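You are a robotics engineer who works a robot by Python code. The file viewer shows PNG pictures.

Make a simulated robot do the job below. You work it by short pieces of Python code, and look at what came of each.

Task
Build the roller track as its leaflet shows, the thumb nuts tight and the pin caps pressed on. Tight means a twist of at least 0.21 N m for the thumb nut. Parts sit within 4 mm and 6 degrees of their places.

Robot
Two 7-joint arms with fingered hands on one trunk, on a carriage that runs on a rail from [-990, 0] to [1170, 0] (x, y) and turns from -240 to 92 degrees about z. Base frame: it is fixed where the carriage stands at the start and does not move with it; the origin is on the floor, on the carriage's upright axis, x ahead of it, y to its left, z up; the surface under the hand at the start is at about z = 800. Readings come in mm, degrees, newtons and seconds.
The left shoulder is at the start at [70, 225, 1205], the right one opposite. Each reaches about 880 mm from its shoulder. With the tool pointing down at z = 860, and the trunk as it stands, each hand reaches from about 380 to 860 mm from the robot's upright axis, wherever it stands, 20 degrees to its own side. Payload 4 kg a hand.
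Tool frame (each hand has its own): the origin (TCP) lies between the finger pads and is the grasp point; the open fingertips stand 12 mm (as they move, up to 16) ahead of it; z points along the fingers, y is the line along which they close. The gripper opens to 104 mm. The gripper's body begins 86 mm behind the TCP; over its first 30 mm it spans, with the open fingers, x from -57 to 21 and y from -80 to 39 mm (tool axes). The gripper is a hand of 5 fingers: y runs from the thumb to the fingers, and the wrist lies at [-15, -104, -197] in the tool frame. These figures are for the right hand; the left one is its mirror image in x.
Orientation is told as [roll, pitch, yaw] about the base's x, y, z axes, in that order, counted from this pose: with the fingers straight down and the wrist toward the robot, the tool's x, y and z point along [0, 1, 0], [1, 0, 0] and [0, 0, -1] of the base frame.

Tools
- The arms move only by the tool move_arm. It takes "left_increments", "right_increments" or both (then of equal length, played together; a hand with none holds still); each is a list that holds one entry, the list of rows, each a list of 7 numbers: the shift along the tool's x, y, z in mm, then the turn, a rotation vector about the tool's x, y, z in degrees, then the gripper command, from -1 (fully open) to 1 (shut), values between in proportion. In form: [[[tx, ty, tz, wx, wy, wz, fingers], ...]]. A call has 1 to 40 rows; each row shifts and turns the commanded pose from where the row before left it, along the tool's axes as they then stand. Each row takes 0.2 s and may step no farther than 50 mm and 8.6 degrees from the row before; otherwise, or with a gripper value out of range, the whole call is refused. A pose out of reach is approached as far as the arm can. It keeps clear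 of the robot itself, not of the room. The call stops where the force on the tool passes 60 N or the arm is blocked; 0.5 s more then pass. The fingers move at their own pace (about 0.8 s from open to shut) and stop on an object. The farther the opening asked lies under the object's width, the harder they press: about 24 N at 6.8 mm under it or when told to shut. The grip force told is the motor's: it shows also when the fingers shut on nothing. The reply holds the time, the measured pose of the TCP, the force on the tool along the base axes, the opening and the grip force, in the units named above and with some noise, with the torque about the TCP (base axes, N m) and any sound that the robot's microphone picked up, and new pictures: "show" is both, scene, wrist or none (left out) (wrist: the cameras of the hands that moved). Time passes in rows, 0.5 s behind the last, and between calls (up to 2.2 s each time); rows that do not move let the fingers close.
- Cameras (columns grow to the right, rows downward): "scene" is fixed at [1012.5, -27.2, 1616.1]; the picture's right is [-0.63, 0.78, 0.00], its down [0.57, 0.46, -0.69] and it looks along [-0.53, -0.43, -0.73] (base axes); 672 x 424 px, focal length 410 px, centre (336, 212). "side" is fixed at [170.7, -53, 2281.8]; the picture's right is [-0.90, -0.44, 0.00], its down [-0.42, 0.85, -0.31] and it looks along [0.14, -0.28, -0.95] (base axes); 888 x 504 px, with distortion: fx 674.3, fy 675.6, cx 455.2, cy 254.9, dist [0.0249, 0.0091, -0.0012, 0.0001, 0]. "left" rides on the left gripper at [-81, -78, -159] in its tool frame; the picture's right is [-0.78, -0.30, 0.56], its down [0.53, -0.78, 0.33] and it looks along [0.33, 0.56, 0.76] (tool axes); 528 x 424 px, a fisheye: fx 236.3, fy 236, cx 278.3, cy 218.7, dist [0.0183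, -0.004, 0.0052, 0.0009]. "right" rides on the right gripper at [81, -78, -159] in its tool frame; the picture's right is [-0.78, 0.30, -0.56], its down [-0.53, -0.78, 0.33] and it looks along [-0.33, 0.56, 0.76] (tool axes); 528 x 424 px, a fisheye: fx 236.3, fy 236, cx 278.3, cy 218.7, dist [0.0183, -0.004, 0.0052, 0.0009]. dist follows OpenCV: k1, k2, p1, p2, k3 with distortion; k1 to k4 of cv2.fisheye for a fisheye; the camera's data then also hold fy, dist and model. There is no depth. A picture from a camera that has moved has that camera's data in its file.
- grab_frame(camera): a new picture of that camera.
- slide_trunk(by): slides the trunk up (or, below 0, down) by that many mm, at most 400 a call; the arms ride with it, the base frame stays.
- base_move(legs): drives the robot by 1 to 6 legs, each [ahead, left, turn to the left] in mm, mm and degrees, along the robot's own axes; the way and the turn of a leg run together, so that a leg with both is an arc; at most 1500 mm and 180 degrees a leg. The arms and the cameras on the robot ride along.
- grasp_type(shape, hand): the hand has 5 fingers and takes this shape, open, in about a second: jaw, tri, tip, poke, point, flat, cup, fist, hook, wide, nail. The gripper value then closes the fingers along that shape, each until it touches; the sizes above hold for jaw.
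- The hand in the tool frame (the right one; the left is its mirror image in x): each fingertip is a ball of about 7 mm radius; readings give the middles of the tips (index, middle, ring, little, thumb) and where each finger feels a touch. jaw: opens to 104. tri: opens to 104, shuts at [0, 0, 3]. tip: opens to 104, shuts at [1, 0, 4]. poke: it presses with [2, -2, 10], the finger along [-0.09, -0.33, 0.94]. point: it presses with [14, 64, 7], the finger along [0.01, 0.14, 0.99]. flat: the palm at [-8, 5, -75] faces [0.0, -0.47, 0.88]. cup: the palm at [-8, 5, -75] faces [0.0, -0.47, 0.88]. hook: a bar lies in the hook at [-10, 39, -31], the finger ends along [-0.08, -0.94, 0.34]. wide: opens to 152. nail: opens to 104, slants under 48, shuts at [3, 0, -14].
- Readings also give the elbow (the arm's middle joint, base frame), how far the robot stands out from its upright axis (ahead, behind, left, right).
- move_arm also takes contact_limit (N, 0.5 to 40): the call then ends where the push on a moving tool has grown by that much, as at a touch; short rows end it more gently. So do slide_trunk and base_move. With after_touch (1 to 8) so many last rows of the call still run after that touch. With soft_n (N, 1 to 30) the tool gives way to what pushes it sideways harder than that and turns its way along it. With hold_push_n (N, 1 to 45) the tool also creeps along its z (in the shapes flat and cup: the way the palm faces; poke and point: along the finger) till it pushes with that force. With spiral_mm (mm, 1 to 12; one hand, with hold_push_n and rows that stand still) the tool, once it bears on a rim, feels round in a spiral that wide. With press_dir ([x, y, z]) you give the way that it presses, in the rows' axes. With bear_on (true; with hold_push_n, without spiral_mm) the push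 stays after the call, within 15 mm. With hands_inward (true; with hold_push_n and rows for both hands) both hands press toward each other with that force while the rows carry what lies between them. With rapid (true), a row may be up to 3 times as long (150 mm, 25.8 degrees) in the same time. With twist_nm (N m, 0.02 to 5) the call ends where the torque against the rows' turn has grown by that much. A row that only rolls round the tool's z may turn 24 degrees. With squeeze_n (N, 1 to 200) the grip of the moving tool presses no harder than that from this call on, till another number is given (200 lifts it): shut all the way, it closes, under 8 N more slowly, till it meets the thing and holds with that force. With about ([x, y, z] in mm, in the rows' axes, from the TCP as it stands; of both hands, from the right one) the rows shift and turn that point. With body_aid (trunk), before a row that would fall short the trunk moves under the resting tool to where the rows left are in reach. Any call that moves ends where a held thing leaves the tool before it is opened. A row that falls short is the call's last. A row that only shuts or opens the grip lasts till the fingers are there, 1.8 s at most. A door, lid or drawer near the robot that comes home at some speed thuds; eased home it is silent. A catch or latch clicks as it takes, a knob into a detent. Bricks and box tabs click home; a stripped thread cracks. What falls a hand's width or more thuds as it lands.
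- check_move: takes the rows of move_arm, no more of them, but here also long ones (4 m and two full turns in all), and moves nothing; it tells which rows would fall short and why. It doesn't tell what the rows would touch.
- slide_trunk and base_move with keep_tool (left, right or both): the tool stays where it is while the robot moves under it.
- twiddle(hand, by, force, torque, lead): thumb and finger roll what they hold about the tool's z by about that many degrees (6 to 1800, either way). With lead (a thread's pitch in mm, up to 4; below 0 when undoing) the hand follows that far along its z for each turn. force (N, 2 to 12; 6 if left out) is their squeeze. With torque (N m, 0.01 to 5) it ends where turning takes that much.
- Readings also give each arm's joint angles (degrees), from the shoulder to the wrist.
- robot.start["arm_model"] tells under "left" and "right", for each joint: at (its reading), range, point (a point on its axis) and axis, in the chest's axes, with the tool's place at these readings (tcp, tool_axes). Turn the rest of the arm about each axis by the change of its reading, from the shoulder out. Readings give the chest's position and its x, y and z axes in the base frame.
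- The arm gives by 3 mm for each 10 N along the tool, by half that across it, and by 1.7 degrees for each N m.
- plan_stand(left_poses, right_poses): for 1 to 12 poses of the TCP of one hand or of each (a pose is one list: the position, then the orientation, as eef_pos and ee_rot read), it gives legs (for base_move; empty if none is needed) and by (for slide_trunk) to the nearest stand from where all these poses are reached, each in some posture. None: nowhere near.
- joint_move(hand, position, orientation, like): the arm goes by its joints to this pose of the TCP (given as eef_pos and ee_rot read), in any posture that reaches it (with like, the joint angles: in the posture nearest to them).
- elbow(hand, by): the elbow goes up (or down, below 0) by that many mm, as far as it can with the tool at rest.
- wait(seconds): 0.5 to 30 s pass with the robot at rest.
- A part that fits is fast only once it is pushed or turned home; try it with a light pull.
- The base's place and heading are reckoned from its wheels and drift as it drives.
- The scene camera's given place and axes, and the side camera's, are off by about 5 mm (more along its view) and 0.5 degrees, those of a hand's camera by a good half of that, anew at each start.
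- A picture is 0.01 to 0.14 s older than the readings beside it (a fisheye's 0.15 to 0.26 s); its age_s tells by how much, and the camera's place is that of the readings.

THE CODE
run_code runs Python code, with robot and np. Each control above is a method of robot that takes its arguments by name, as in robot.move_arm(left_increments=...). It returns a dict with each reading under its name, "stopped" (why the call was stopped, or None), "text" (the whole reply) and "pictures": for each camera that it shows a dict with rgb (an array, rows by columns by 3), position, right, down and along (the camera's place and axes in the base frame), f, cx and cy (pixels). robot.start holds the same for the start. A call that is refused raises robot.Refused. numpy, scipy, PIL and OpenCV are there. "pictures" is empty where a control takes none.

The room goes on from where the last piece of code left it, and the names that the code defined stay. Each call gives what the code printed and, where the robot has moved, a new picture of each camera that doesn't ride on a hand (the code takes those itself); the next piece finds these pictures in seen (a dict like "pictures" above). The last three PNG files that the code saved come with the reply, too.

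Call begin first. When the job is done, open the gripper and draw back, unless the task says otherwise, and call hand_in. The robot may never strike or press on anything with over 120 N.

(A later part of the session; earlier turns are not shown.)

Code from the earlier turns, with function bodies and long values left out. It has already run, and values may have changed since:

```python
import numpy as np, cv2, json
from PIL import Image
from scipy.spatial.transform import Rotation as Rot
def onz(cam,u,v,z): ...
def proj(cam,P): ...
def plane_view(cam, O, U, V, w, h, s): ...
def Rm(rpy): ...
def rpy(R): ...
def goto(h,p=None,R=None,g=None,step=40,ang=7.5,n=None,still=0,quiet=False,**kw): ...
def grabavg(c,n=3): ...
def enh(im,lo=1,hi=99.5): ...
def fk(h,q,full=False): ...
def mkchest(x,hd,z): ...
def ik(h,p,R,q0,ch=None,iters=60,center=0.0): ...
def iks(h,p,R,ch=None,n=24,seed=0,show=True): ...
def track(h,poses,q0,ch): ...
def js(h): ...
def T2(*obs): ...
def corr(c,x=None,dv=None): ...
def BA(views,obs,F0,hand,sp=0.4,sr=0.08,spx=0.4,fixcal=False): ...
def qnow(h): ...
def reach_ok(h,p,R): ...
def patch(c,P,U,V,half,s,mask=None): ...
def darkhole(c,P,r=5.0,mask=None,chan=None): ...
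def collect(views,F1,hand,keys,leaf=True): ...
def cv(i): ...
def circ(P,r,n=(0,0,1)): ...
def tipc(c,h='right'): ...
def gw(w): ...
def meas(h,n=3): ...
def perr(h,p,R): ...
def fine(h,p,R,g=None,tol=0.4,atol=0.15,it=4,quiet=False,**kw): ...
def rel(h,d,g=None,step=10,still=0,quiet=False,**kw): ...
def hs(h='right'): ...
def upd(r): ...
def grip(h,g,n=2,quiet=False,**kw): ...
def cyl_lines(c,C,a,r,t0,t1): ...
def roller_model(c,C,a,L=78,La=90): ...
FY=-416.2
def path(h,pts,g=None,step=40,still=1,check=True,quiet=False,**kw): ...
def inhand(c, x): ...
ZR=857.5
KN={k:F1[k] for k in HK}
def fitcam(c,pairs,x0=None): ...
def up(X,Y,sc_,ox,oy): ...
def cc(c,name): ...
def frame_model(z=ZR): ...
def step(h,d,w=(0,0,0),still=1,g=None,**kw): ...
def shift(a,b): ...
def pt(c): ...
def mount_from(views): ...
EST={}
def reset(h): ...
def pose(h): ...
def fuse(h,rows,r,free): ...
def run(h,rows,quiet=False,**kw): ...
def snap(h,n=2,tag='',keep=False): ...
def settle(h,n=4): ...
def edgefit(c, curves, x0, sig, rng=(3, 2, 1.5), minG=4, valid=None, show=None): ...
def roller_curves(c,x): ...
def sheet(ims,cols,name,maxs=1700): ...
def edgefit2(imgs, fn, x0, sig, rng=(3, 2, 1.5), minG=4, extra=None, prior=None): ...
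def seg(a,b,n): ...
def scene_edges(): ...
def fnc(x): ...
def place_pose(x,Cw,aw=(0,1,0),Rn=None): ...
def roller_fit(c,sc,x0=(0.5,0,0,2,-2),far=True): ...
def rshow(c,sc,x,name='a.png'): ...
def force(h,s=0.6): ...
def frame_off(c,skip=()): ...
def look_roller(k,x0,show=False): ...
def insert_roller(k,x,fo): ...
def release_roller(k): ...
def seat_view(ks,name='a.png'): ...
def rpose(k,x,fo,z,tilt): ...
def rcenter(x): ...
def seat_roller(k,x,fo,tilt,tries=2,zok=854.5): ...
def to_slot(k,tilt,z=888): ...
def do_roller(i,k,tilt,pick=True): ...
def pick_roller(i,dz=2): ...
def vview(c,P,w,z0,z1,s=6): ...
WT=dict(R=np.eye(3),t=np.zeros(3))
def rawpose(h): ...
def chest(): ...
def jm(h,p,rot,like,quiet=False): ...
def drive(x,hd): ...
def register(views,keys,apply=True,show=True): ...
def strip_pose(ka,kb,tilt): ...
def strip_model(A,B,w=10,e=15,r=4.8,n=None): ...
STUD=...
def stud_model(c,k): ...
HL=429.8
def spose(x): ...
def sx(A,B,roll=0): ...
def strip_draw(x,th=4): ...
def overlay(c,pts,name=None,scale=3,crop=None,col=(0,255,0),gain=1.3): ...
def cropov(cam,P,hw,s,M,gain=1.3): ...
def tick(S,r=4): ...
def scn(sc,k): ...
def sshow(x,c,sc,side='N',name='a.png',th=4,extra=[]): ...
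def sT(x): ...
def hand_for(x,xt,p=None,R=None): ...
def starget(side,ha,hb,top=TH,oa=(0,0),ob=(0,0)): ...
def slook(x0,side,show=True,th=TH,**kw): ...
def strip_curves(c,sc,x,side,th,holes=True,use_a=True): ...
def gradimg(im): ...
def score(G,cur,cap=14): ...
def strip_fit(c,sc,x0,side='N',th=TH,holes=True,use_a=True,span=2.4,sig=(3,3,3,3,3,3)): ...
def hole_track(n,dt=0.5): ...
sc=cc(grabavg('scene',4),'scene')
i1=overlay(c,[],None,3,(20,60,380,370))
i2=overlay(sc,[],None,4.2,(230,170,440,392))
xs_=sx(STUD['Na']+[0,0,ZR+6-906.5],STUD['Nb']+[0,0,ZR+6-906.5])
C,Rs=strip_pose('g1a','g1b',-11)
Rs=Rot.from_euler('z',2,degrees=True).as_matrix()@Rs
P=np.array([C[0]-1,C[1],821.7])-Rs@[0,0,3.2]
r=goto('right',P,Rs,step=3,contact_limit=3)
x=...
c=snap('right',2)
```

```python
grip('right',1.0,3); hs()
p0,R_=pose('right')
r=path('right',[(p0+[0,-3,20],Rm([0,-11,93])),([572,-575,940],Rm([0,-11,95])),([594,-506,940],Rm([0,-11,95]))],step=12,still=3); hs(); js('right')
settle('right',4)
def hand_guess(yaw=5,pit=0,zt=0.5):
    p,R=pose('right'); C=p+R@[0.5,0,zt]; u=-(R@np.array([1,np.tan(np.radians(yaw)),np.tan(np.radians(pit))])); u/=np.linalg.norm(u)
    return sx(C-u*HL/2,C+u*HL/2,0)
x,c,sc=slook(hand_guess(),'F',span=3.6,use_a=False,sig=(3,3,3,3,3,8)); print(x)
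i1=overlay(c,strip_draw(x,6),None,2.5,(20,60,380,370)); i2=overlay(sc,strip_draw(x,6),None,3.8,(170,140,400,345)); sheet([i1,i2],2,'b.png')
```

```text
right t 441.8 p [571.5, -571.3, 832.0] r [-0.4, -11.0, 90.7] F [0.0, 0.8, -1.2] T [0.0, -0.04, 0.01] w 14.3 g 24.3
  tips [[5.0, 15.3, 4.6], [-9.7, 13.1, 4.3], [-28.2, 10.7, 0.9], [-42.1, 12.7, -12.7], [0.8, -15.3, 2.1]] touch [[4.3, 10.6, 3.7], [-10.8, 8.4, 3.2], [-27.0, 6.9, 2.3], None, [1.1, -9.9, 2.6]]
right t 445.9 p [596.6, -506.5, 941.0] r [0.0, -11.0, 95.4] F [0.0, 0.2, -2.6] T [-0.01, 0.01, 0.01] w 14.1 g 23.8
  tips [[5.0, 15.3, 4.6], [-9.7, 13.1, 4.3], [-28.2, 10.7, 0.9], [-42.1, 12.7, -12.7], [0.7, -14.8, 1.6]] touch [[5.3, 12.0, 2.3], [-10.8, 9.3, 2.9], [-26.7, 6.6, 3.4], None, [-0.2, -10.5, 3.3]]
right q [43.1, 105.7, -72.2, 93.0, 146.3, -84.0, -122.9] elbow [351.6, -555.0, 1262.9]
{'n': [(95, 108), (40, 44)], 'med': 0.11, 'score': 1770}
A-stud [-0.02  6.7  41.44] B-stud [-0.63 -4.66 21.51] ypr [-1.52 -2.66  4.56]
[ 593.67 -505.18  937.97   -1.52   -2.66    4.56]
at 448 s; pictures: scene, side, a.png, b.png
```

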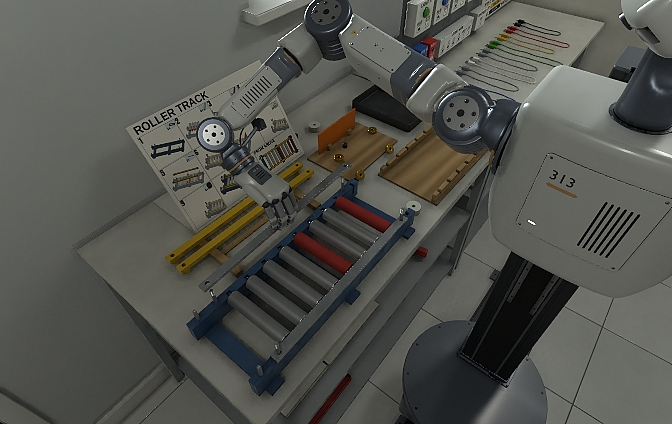

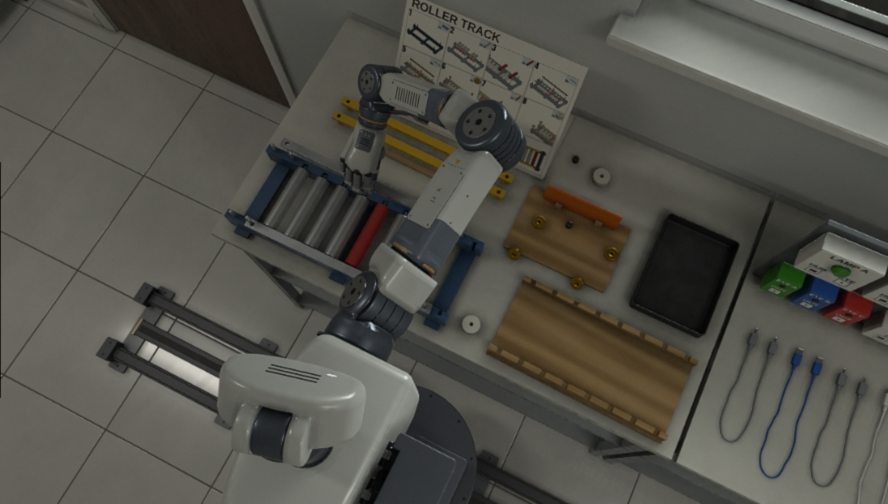

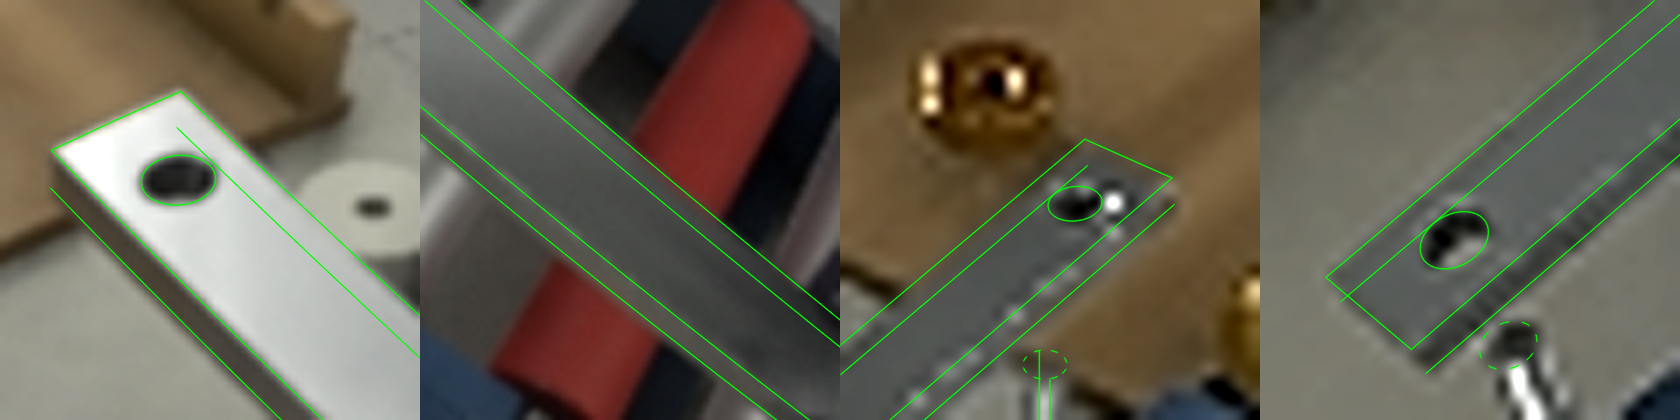

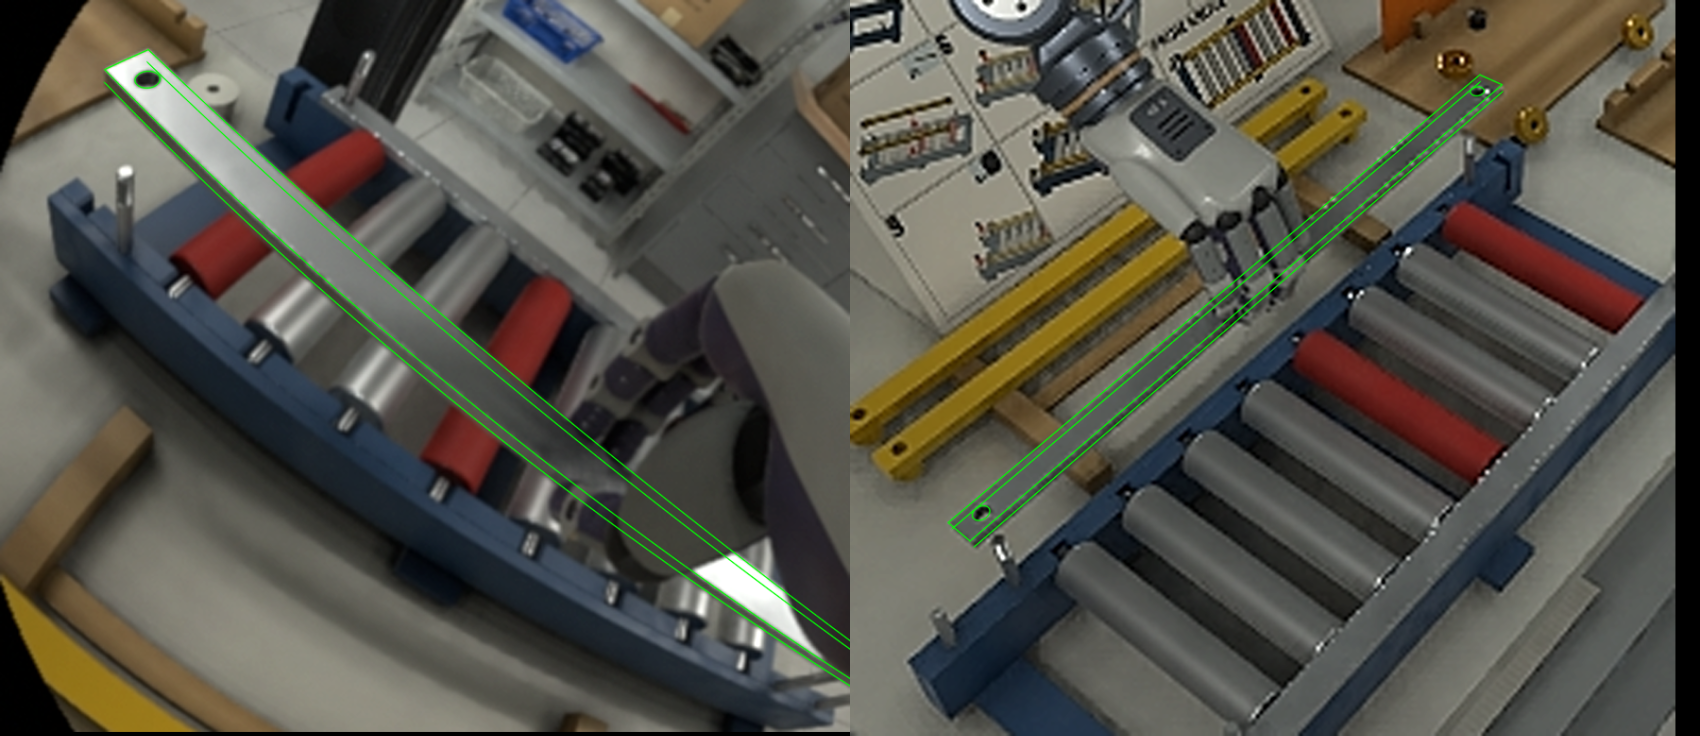

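```python
def stud_top(c,S,r=3.4):
    def fn(x):
        P=S+[x[0],x[1],0]; L=cyl_lines(c,P,[0,0,1],4,-22,-4)[:2]
        return [(0,proj(c,circ(P,r)[:-1:2]))]+[(0,proj(c,k[::2])) for k in L]
    G=[gradimg(c['rgb'])]; best=max(((score(G,fn([a,b]),30),a,b) for a in np.arange(-3,3.1,0.5) for b in np.arange(-3,3.1,0.5)))
    x,info=edgefit2([c['rgb']],fn,best[1:],[3,3],rng=(1.5,1.2)); return x,info
def shift_est(h,d): EST[h]['p']=EST[h]['p']+np.array(d,float); WT['t']=WT['t']+np.array(d,float)
so,info=stud_top(c,STUD['Fa']); print(so,info)
im0=cropov(c,STUD['Fa'],15,14,tick(STUD['Fa']+[*so,0],3.4))
xt=starget('F',7,7,oa=so,ob=so); p,R=hand_for(x,xt); print(p,rpy(R))
goto('right',p,R,step=4,ang=1,still=2,contact_limit=2.5)
x,c,sc=slook(xt,'F',use_a=False); Image.fromarray(im0).save('b.png')
```

```text
[ 0.09 -0.66] {'n': [(39, 40)], 'med': 0.23, 'sd': array([0.19, 0.15])}
[ 594.15 -507.21  921.64] [-2.1  -6.19 97.27]
right t 450.1 p [597.3, -505.9, 922.4] r [-2.3, -6.2, 97.3] F [-0.2, -0.7, -1.6] T [-0.02, -0.01, 0.02] w 13.9 g 23.8
{'n': [(100, 108), (43, 44)], 'med': 0.16, 'score': 1823}
A-stud [-0.13 -9.64 16.71] B-stud [-0.54  7.22  8.57] ypr [ 2.25 -1.09  1.69]
at 450 s; pictures: scene, side, a.png, b.png
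```

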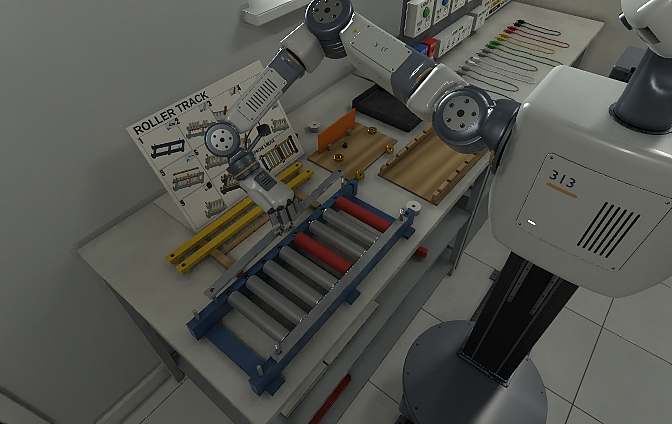

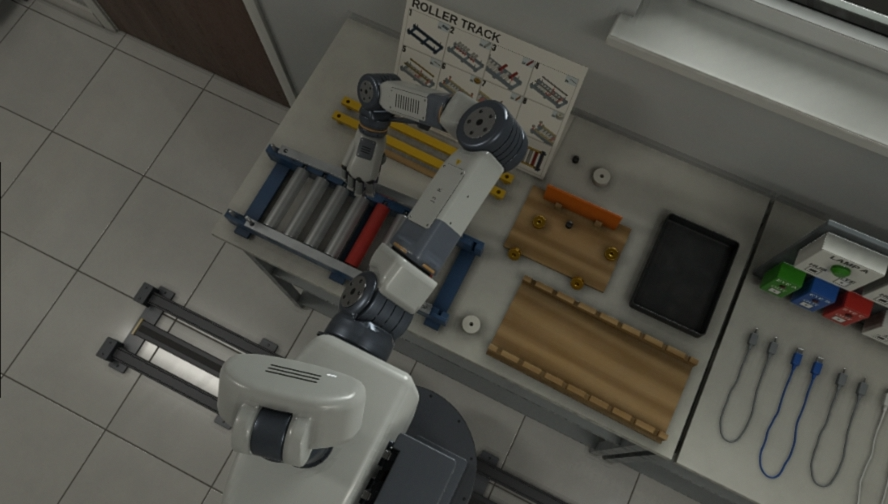

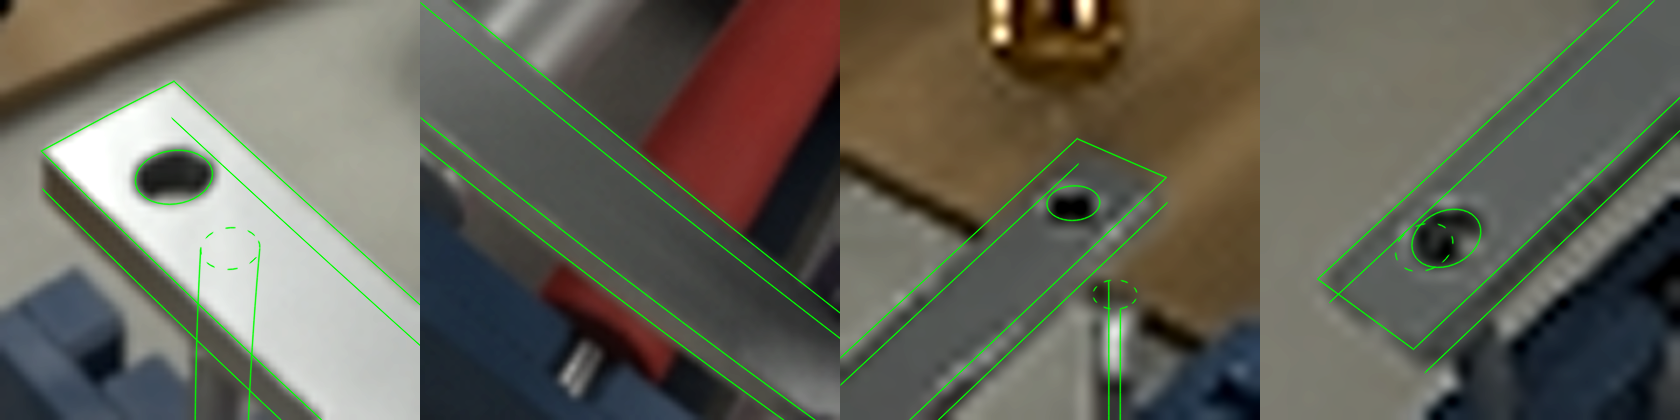

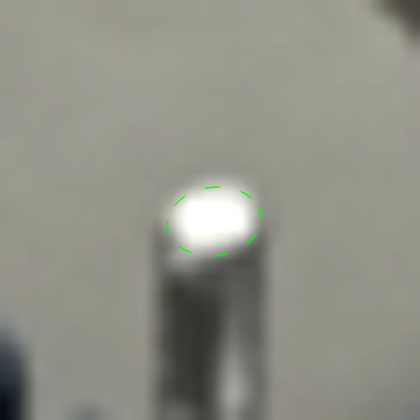

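```python
xt=starget('F',3,3,oa=so,ob=so); xm=x.copy(); xm[3]*=0.5; xm[4]*=0.7; xm[5]*=0.5
p,R=hand_for(xm,xt); print(p,rpy(R))
goto('right',p,R,step=4,ang=1,still=0,quiet=True)
r=rel('right',[0,0,-14],step=1.5,contact_limit=4)
x,c,sc=slook(hand_guess(yaw=rpy(pose('right')[1])[2]-90,pit=-2,zt=2),'F',use_a=False)
```

```text
[ 594.75 -506.44  918.11] [-2.8  -5.27 96.24]
right t 453.3 p [597.7, -506.1, 904.8] r [-3.0, -5.3, 96.0] F [0.3, 0.2, -2.2] T [0.01, 0.04, -0.02] w 14.3 g 24.2
{'n': [(95, 108), (38, 44)], 'med': 0.2, 'score': 1781}
A-stud [ 1.41 -2.09  2.42] B-stud [ 1.25 -1.31 -9.33] ypr [ 0.1  -1.57  0.67]
at 453 s; pictures: scene, side, a.png
```

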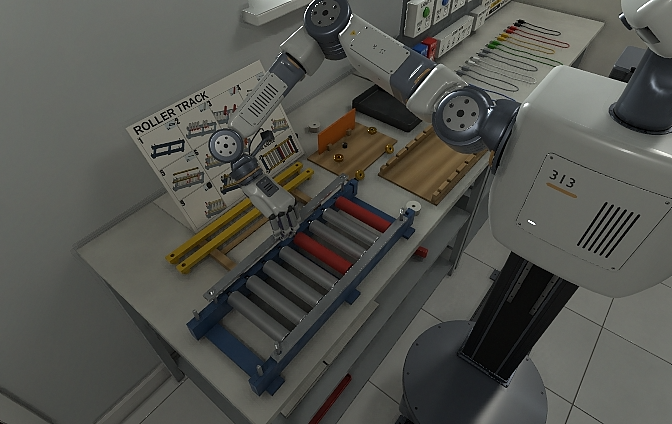

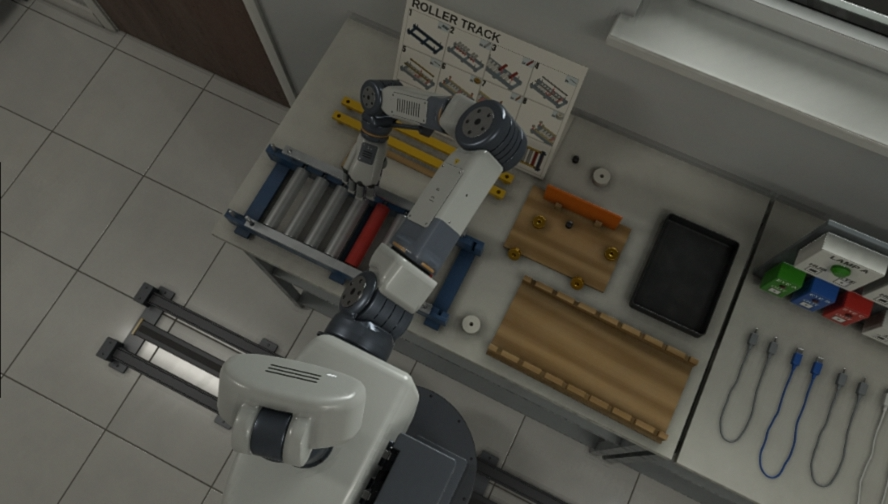

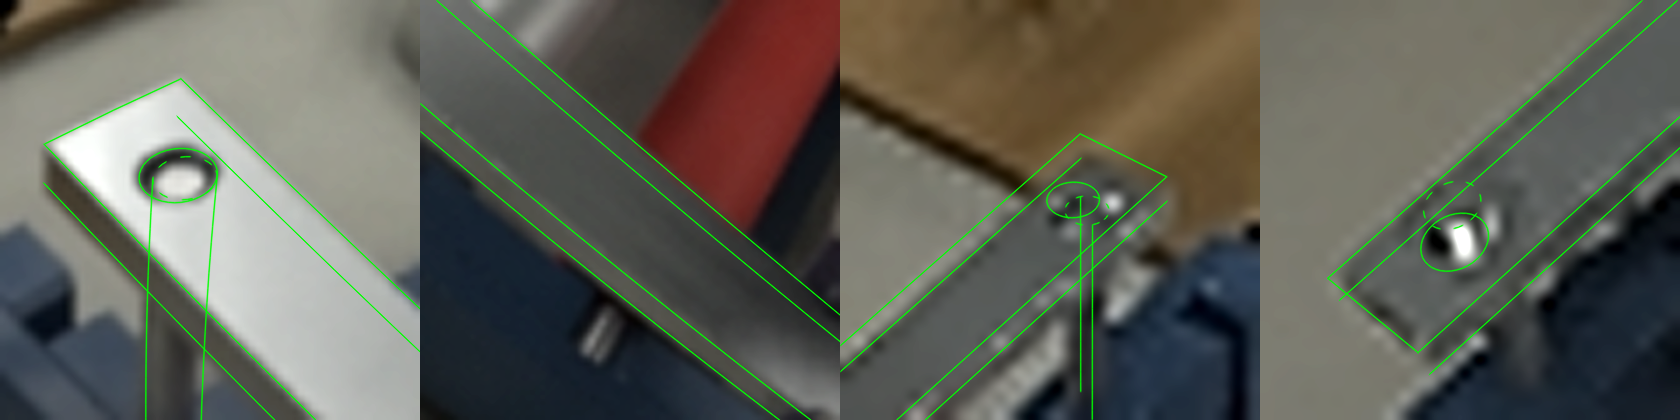

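```python
p0,R_=pose('right'); Rl=Rot.from_euler('y',-1.2,degrees=True).as_matrix()@R_
r=goto('right',p0+[0,0,-6],Rl,step=2,contact_limit=4)
r=rel('right',[0,0,-34],step=3,contact_limit=4); hs()
x,c,sc=slook(hand_guess(yaw=rpy(pose('right')[1])[2]-90,pit=-3,zt=2),'F',use_a=False,holes=False)
```

```text
right t 454.4 p [597.3, -505.1, 897.4] r [-4.1, -5.2, 96.1] F [-0.4, 0.3, -2.8] T [0.02, -0.04, -0.02] w 14.3 g 24.4
right t 457.0 p [597.5, -505.4, 875.7] r [-4.4, -5.1, 96.0] F [0.7, 0.1, -1.0] T [0.01, -0.04, 0.01] w 14.3 g 24.4
  STOPPED: stopped in row 11 (right hand): the force on the tool changed by as much as was asked; the commanded pose now lies on the row's line, as far along as the tool got
  tips [[5.9, 14.7, 2.6], [-11.1, 12.6, 4.0], [-27.8, 9.8, -0.1], [-42.1, 12.7, -12.7], [0.7, -14.8, 1.6]] touch [[5.4, 9.7, 3.3], [-10.1, 8.9, 3.2], [-27.4, 7.4, 4.5], None, [-0.4, -9.6, 3.1]]
{'n': [(62, 88), (31, 31)], 'med': 0.12, 'score': 1451}
A-stud [  0.78   0.64 -29.9 ] B-stud [  0.71  -0.11 -37.19] ypr [-0.1  -0.97  0.63]
at 457 s; pictures: scene, side, a.png
```

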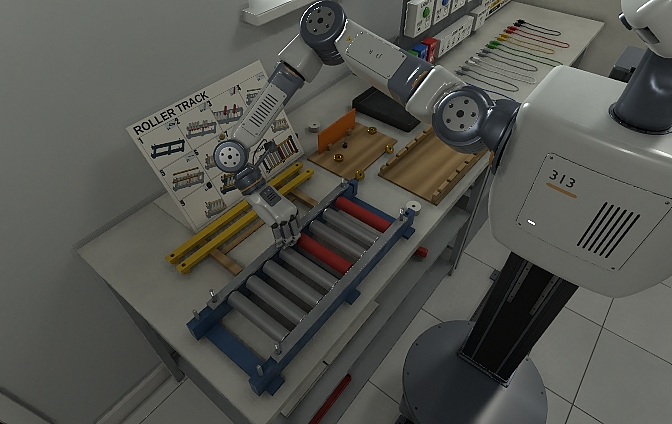

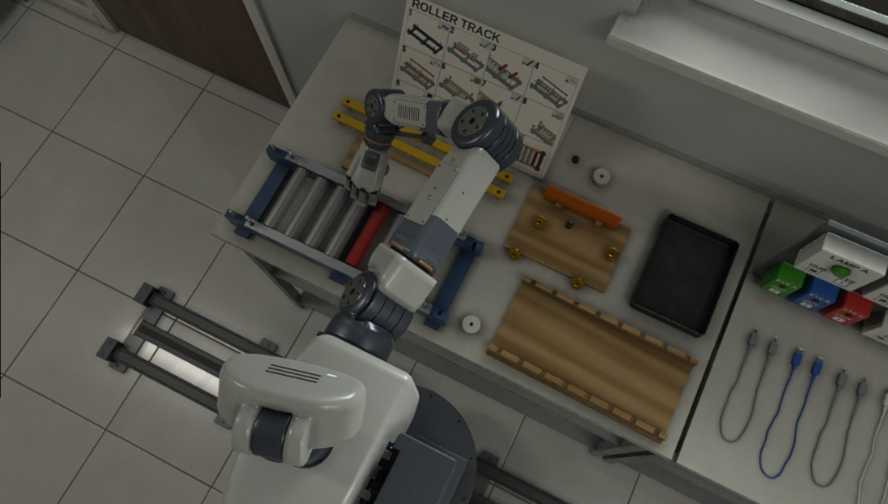

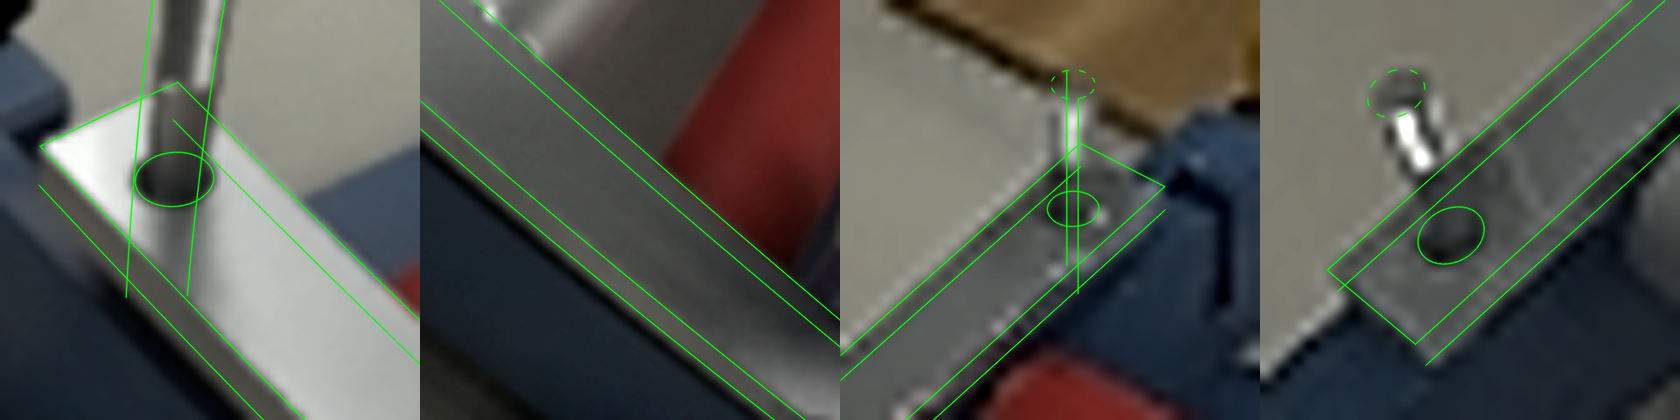

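```python
grip('right',gw(28),3); hs()
rel('right',[0,-2,25],step=5,quiet=True); r=path('right',[([594,-520,930],[0,-5,92])],still=2,quiet=True); settle('right',4)
c=snap('right',3); sc=cc(grabavg('scene',4),'scene')
so,info=stud_top(c,STUD['Fa']); print(so)
x0=sx(STUD['Fa']+[0,0,ZR+6-906.5],STUD['Fb']+[0,0,ZR+6-906.5])
x,info=strip_fit(c,sc,x0,'F',holes=False,use_a=False,span=0.4); print(x,info); sshow(x,c,sc,'F',th=6)
_=overlay(c,[],'b.png',4,(20,80,330,330),gain=1.6)
```

```text
right t 458.4 p [597.4, -505.3, 875.7] r [-4.3, -5.0, 96.1] F [0.1, -0.7, -0.9] T [0.02, 0.01, 0.01] w 29.8 g 0.1
  tips [[7.3, 21.7, 4.8], [-11.1, 20.8, 4.1], [-27.9, 21.4, -0.1], [-42.1, 23.1, -11.6], [-0.2, -21.8, 1.6]] touch None
[ 1.53 -0.7 ]
[ 594.48 -506.78  866.17   -0.13    0.49    1.42] {'n': [(69, 88), (31, 31)], 'med': 0.11, 'score': 1572}
A-stud [  0.49  -0.08 -42.18] B-stud [  0.47  -1.09 -38.48] ypr [-0.13  0.49  1.42]
at 463 s; pictures: scene, side, a.png, b.png
```

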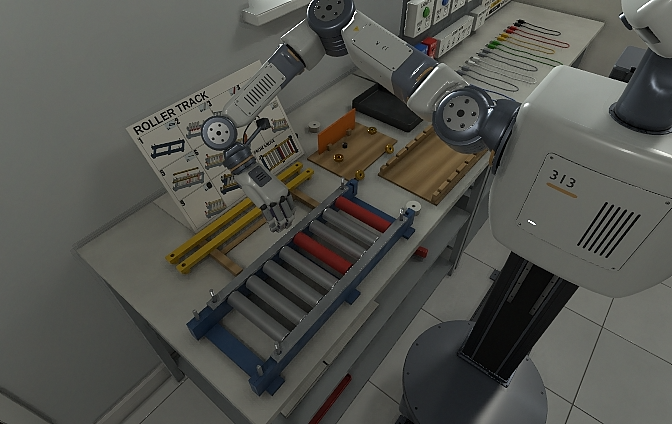

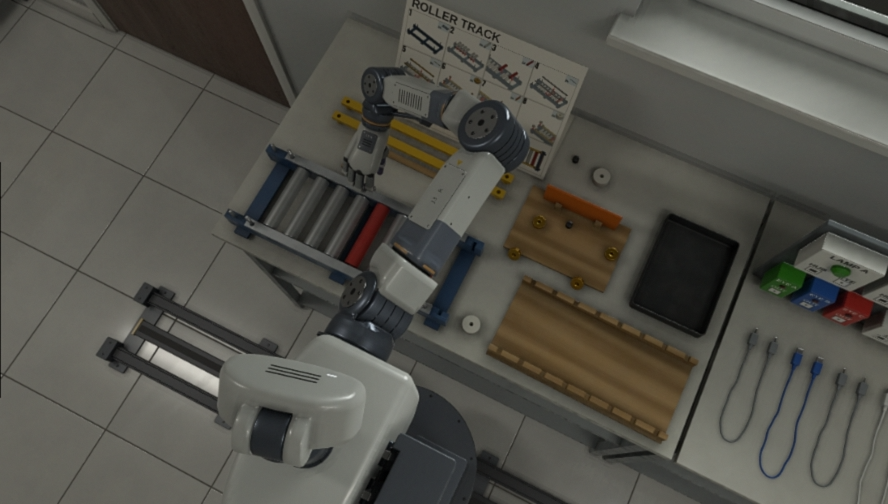

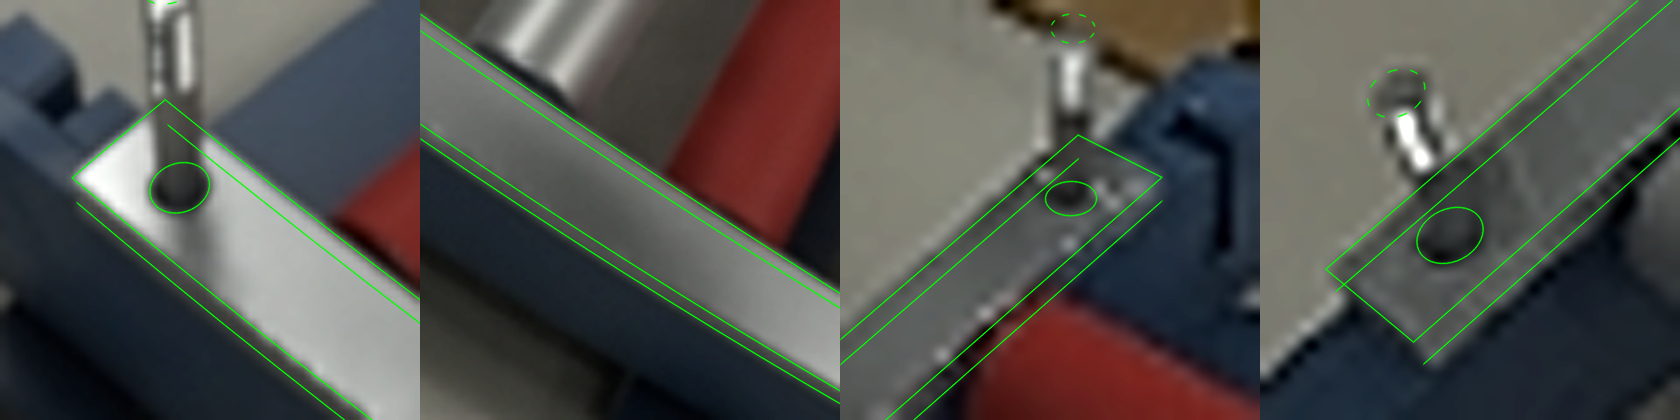

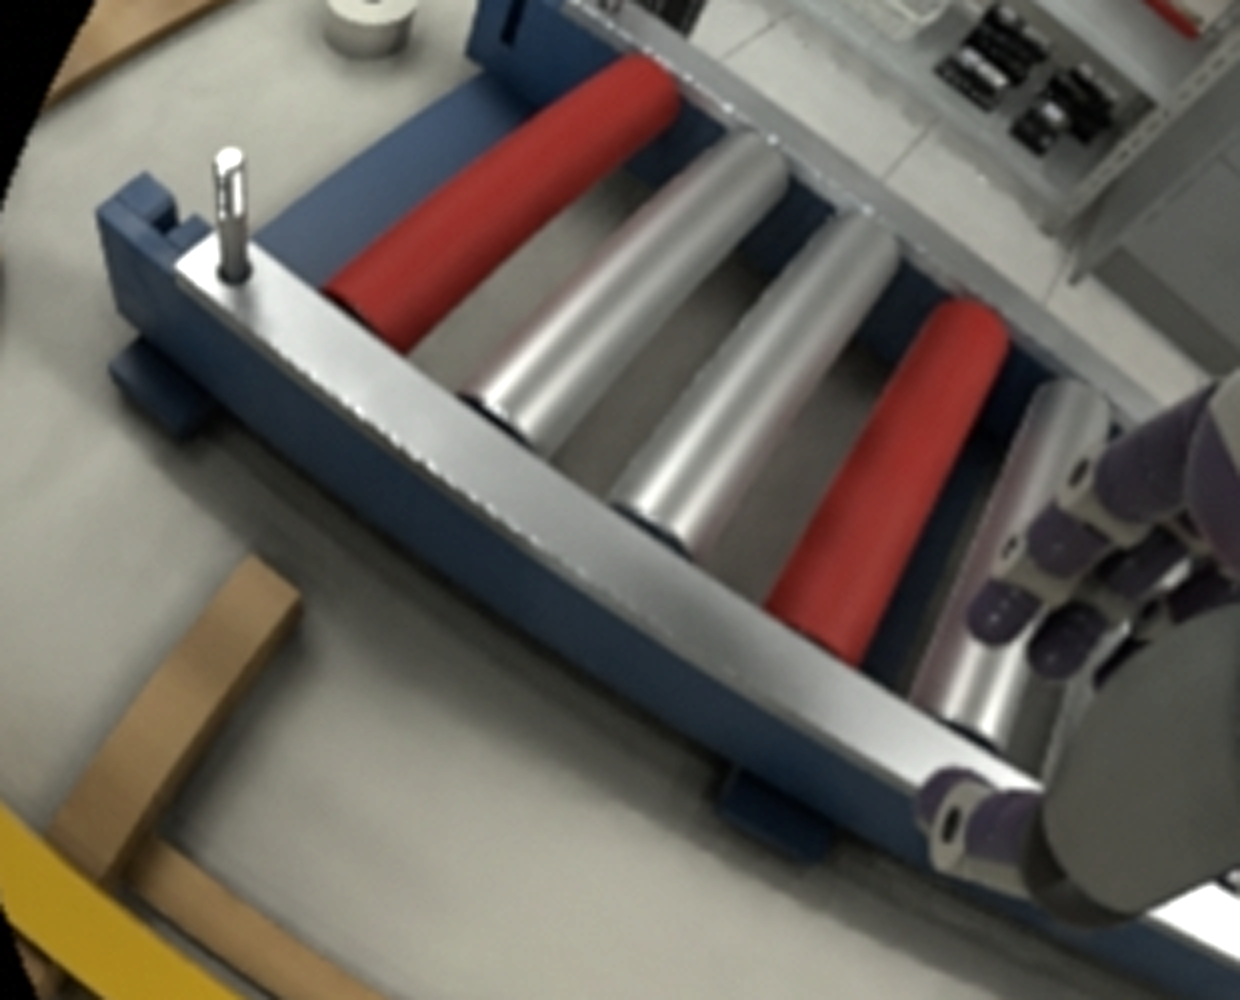

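```python
EV=[]
for P,e in (([700,-520,950],[0,0,70]),([820,-520,945],[0,0,70]),([780,-400,945],[0,0,20]),([800,-330,945],[0,0,-10])):
    r=path('right',[(P,e)],g=-1.0,still=2,quiet=True); settle('right',2); EV.append(snap('right',2))
js('right')
ims=[]
for side in 'FN':
    x0=sx(STUD[side+'a']+[0,0,ZR+6-906.5],STUD[side+'b']+[0,0,ZR+6-906.5])
    for c in EV: ims.append(cropov(c,STUD[side+'b']+[-8,0,-40],30,7,tick(STUD[side+'b'],3.4)+[k for k in strip_draw(x0,6)[3:4]],gain=1.8))
sheet(ims,4,'a.png')
```

```text
right q [45.6, 77.7, -54.0, 128.7, 45.7, -70.9, 64.0] elbow [467.3, -553.4, 1150.3]
at 473 s; pictures: scene, side, a.png
```

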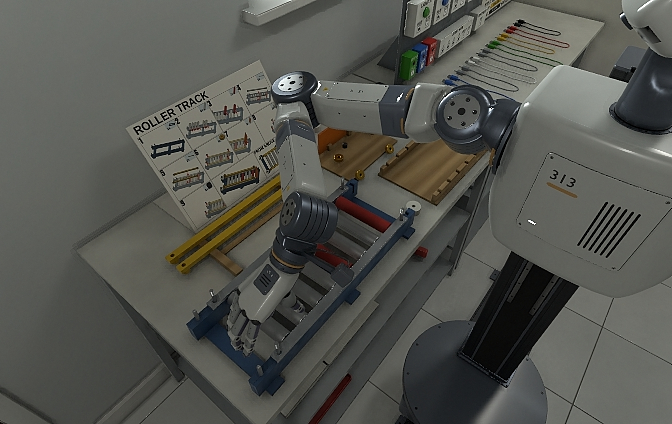

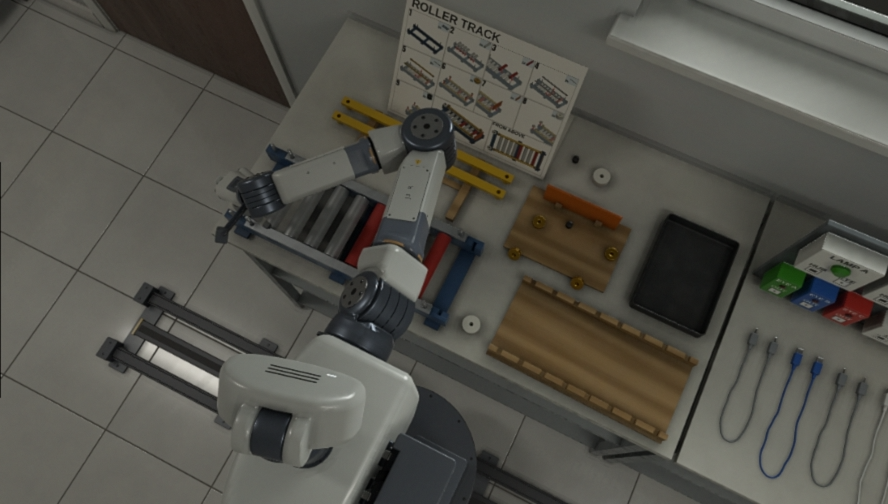

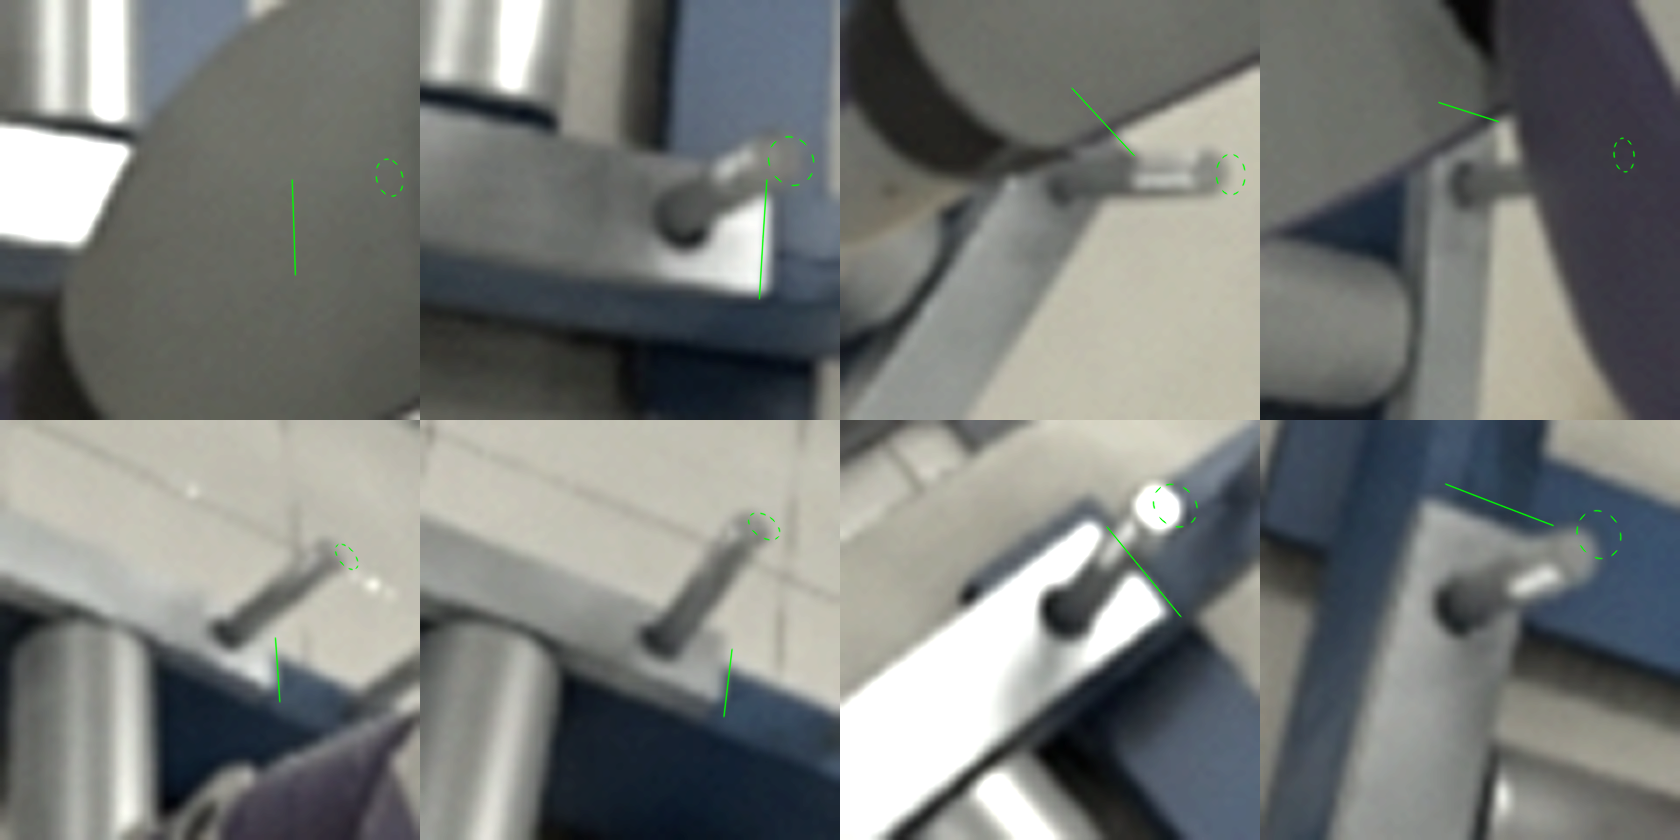

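```python
def croppx(cam,P,hw,s,X,Y):
    q=proj(cam,P).round().astype(int); return up(X,Y,s,max(q[0]-hw,0),max(q[1]-hw,0))
def freelen(cam,qt,qh,zt=906.5):
    T=onz(cam,*qt,zt); zs=np.arange(850,900,0.1); d=[np.linalg.norm(proj(cam,[T[0],T[1],z])-qh) for z in zs]; return T,zs[int(np.argmin(d))],min(d)
for side,i,top,hole in(('F',1,(778-420,163),(682-420,222)),('F',2,(1212-840,174),(1068-840,186)),('N',0,(326,556-420),(227,633-420)),('N',1,(752-420,527-420),(657-420,638-420)),('N',2,(1157-840,508-420),(1066-840,612-420)),('N',3,(1573-1260,556-420),(1460-1260,608-420))):
    P=STUD[side+'b']+[-8,0,-40]; print(side,i,freelen(EV[i],croppx(EV[i],P,30,7,*top),croppx(EV[i],P,30,7,*hole)))
def side_view(c,y,x0,x1,z0=835,z1=915,s=5): return enh(plane_view(c,[x1,y,z1],[-1,0,0],[0,0,-1],x1-x0,z1-z0,s))
sheet([side_view(EV[3],FY-80,600,880),side_view(EV[1],FY+80,600,880),side_view(EV[0],FY+80,350,630)],1,'a.png')
```

```text
F 1 (array([ 807.03, -506.9 ,  906.5 ]), np.float64(869.8000000000045), np.float64(0.7578228129212066))
F 2 (array([ 806.22, -502.86,  906.5 ]), np.float64(869.6000000000045), np.float64(0.7158473586060403))
N 0 (array([ 802.46, -329.38,  906.5 ]), np.float64(870.7000000000047), np.float64(0.19032991096561824))
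N 1 (array([ 806.52, -327.97,  906.5 ]), np.float64(868.8000000000043), np.float64(1.274128296429788))
N 2 (array([ 806.2 , -325.05,  906.5 ]), np.float64(865.9000000000036), np.float64(0.6898865905230928))
N 3 (array([ 804.55, -323.2 ,  906.5 ]), np.float64(865.2000000000035), np.float64(0.12813382871083814))
at 473 s; pictures: a.png
```

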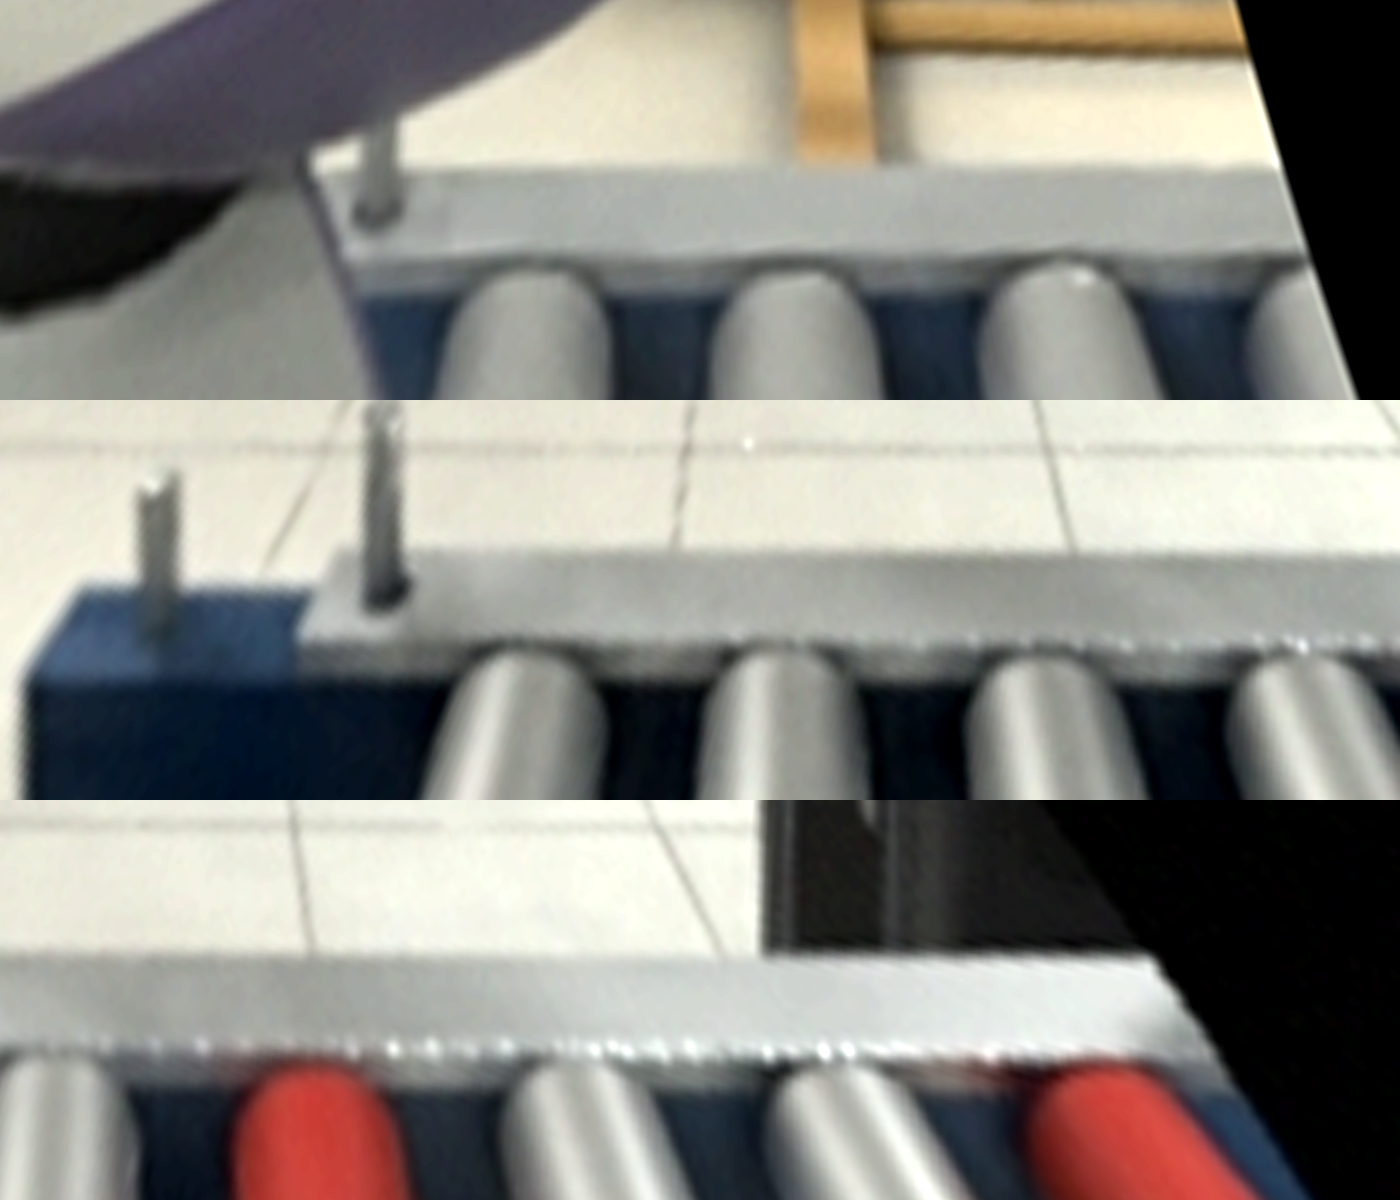

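```python
C,Rs=strip_pose('y1a','y1b',0); Rs=Rot.from_euler('z',2.5,degrees=True).as_matrix()@Rs
P=np.array([C[0]-1,C[1],824.0])-Rs@[0,0,3.2]; print(P,rpy(Rs))
r=path('right',[([720,-450,960],[0,0,45]),([600,-580,960],Rs)],step=30,quiet=True)
r=path('right',[(P+[0,0,110],Rs),(P+[0,0,35],Rs)],g=gw(28),step=25,still=2); js('right'); settle('right',4)
c=snap('right',2)
def yel_draw(cam,x,th=12,bl=14.5,br=7.5):
    A,B,u,v,n=spose(x); return strip_draw(x,th)+cyl_lines(cam,A,n,br,-th-bl,-th)[:3]+cyl_lines(cam,B,n,br,-th-bl,-th)[:3]
x1=sx(KN['y1a'],KN['y1b']); x2=sx(KN['y2a'],KN['y2b']); sc=cc(grabavg('scene',3),'scene')
o=darkhole(c,KN['y1a'],5); print(o[0]-KN['y1a'] if o else None); o=darkhole(sc,KN['y1b'],5); print(o[0]-KN['y1b'] if o else None)
i1=overlay(c,yel_draw(c,x1)+yel_draw(c,x2)+tipc(c),None,2.6,(20,80,400,370))
v=cv(12); i2=cropov(v,KN['y1b'],25,7.5,yel_draw(v,x1)); v=cv(3); i3=cropov(v,KN['y1a'],18,10,yel_draw(v,x1)); v=cv(4); i4=cropov(v,KN['y1a'],18,10,yel_draw(v,x1)); v=cv(7); i5=cropov(sc,KN['y1b'],18,10,yel_draw(sc,x1))
Image.fromarray(i1).save('a.png'); sheet([i2,i3,i4,i5],4,'b.png')
```

```text
[ 566.35 -658.07  827.2 ] [ 0.    0.   91.23]
right t 478.7 p [566.5, -657.7, 861.0] r [0.0, 0.0, 91.0] F [-0.6, 0.8, 0.4] T [0.03, -0.01, -0.02] w 29.3 g 0.0
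right q [47.4, 96.6, -86.7, 62.4, 141.6, -85.9, -140.6] elbow [384.3, -564.5, 1219.6]
[ 1.38 -2.26  0.  ]
[-1.02 -1.34  0.  ]
at 481 s; pictures: scene, side, a.png, b.png
```

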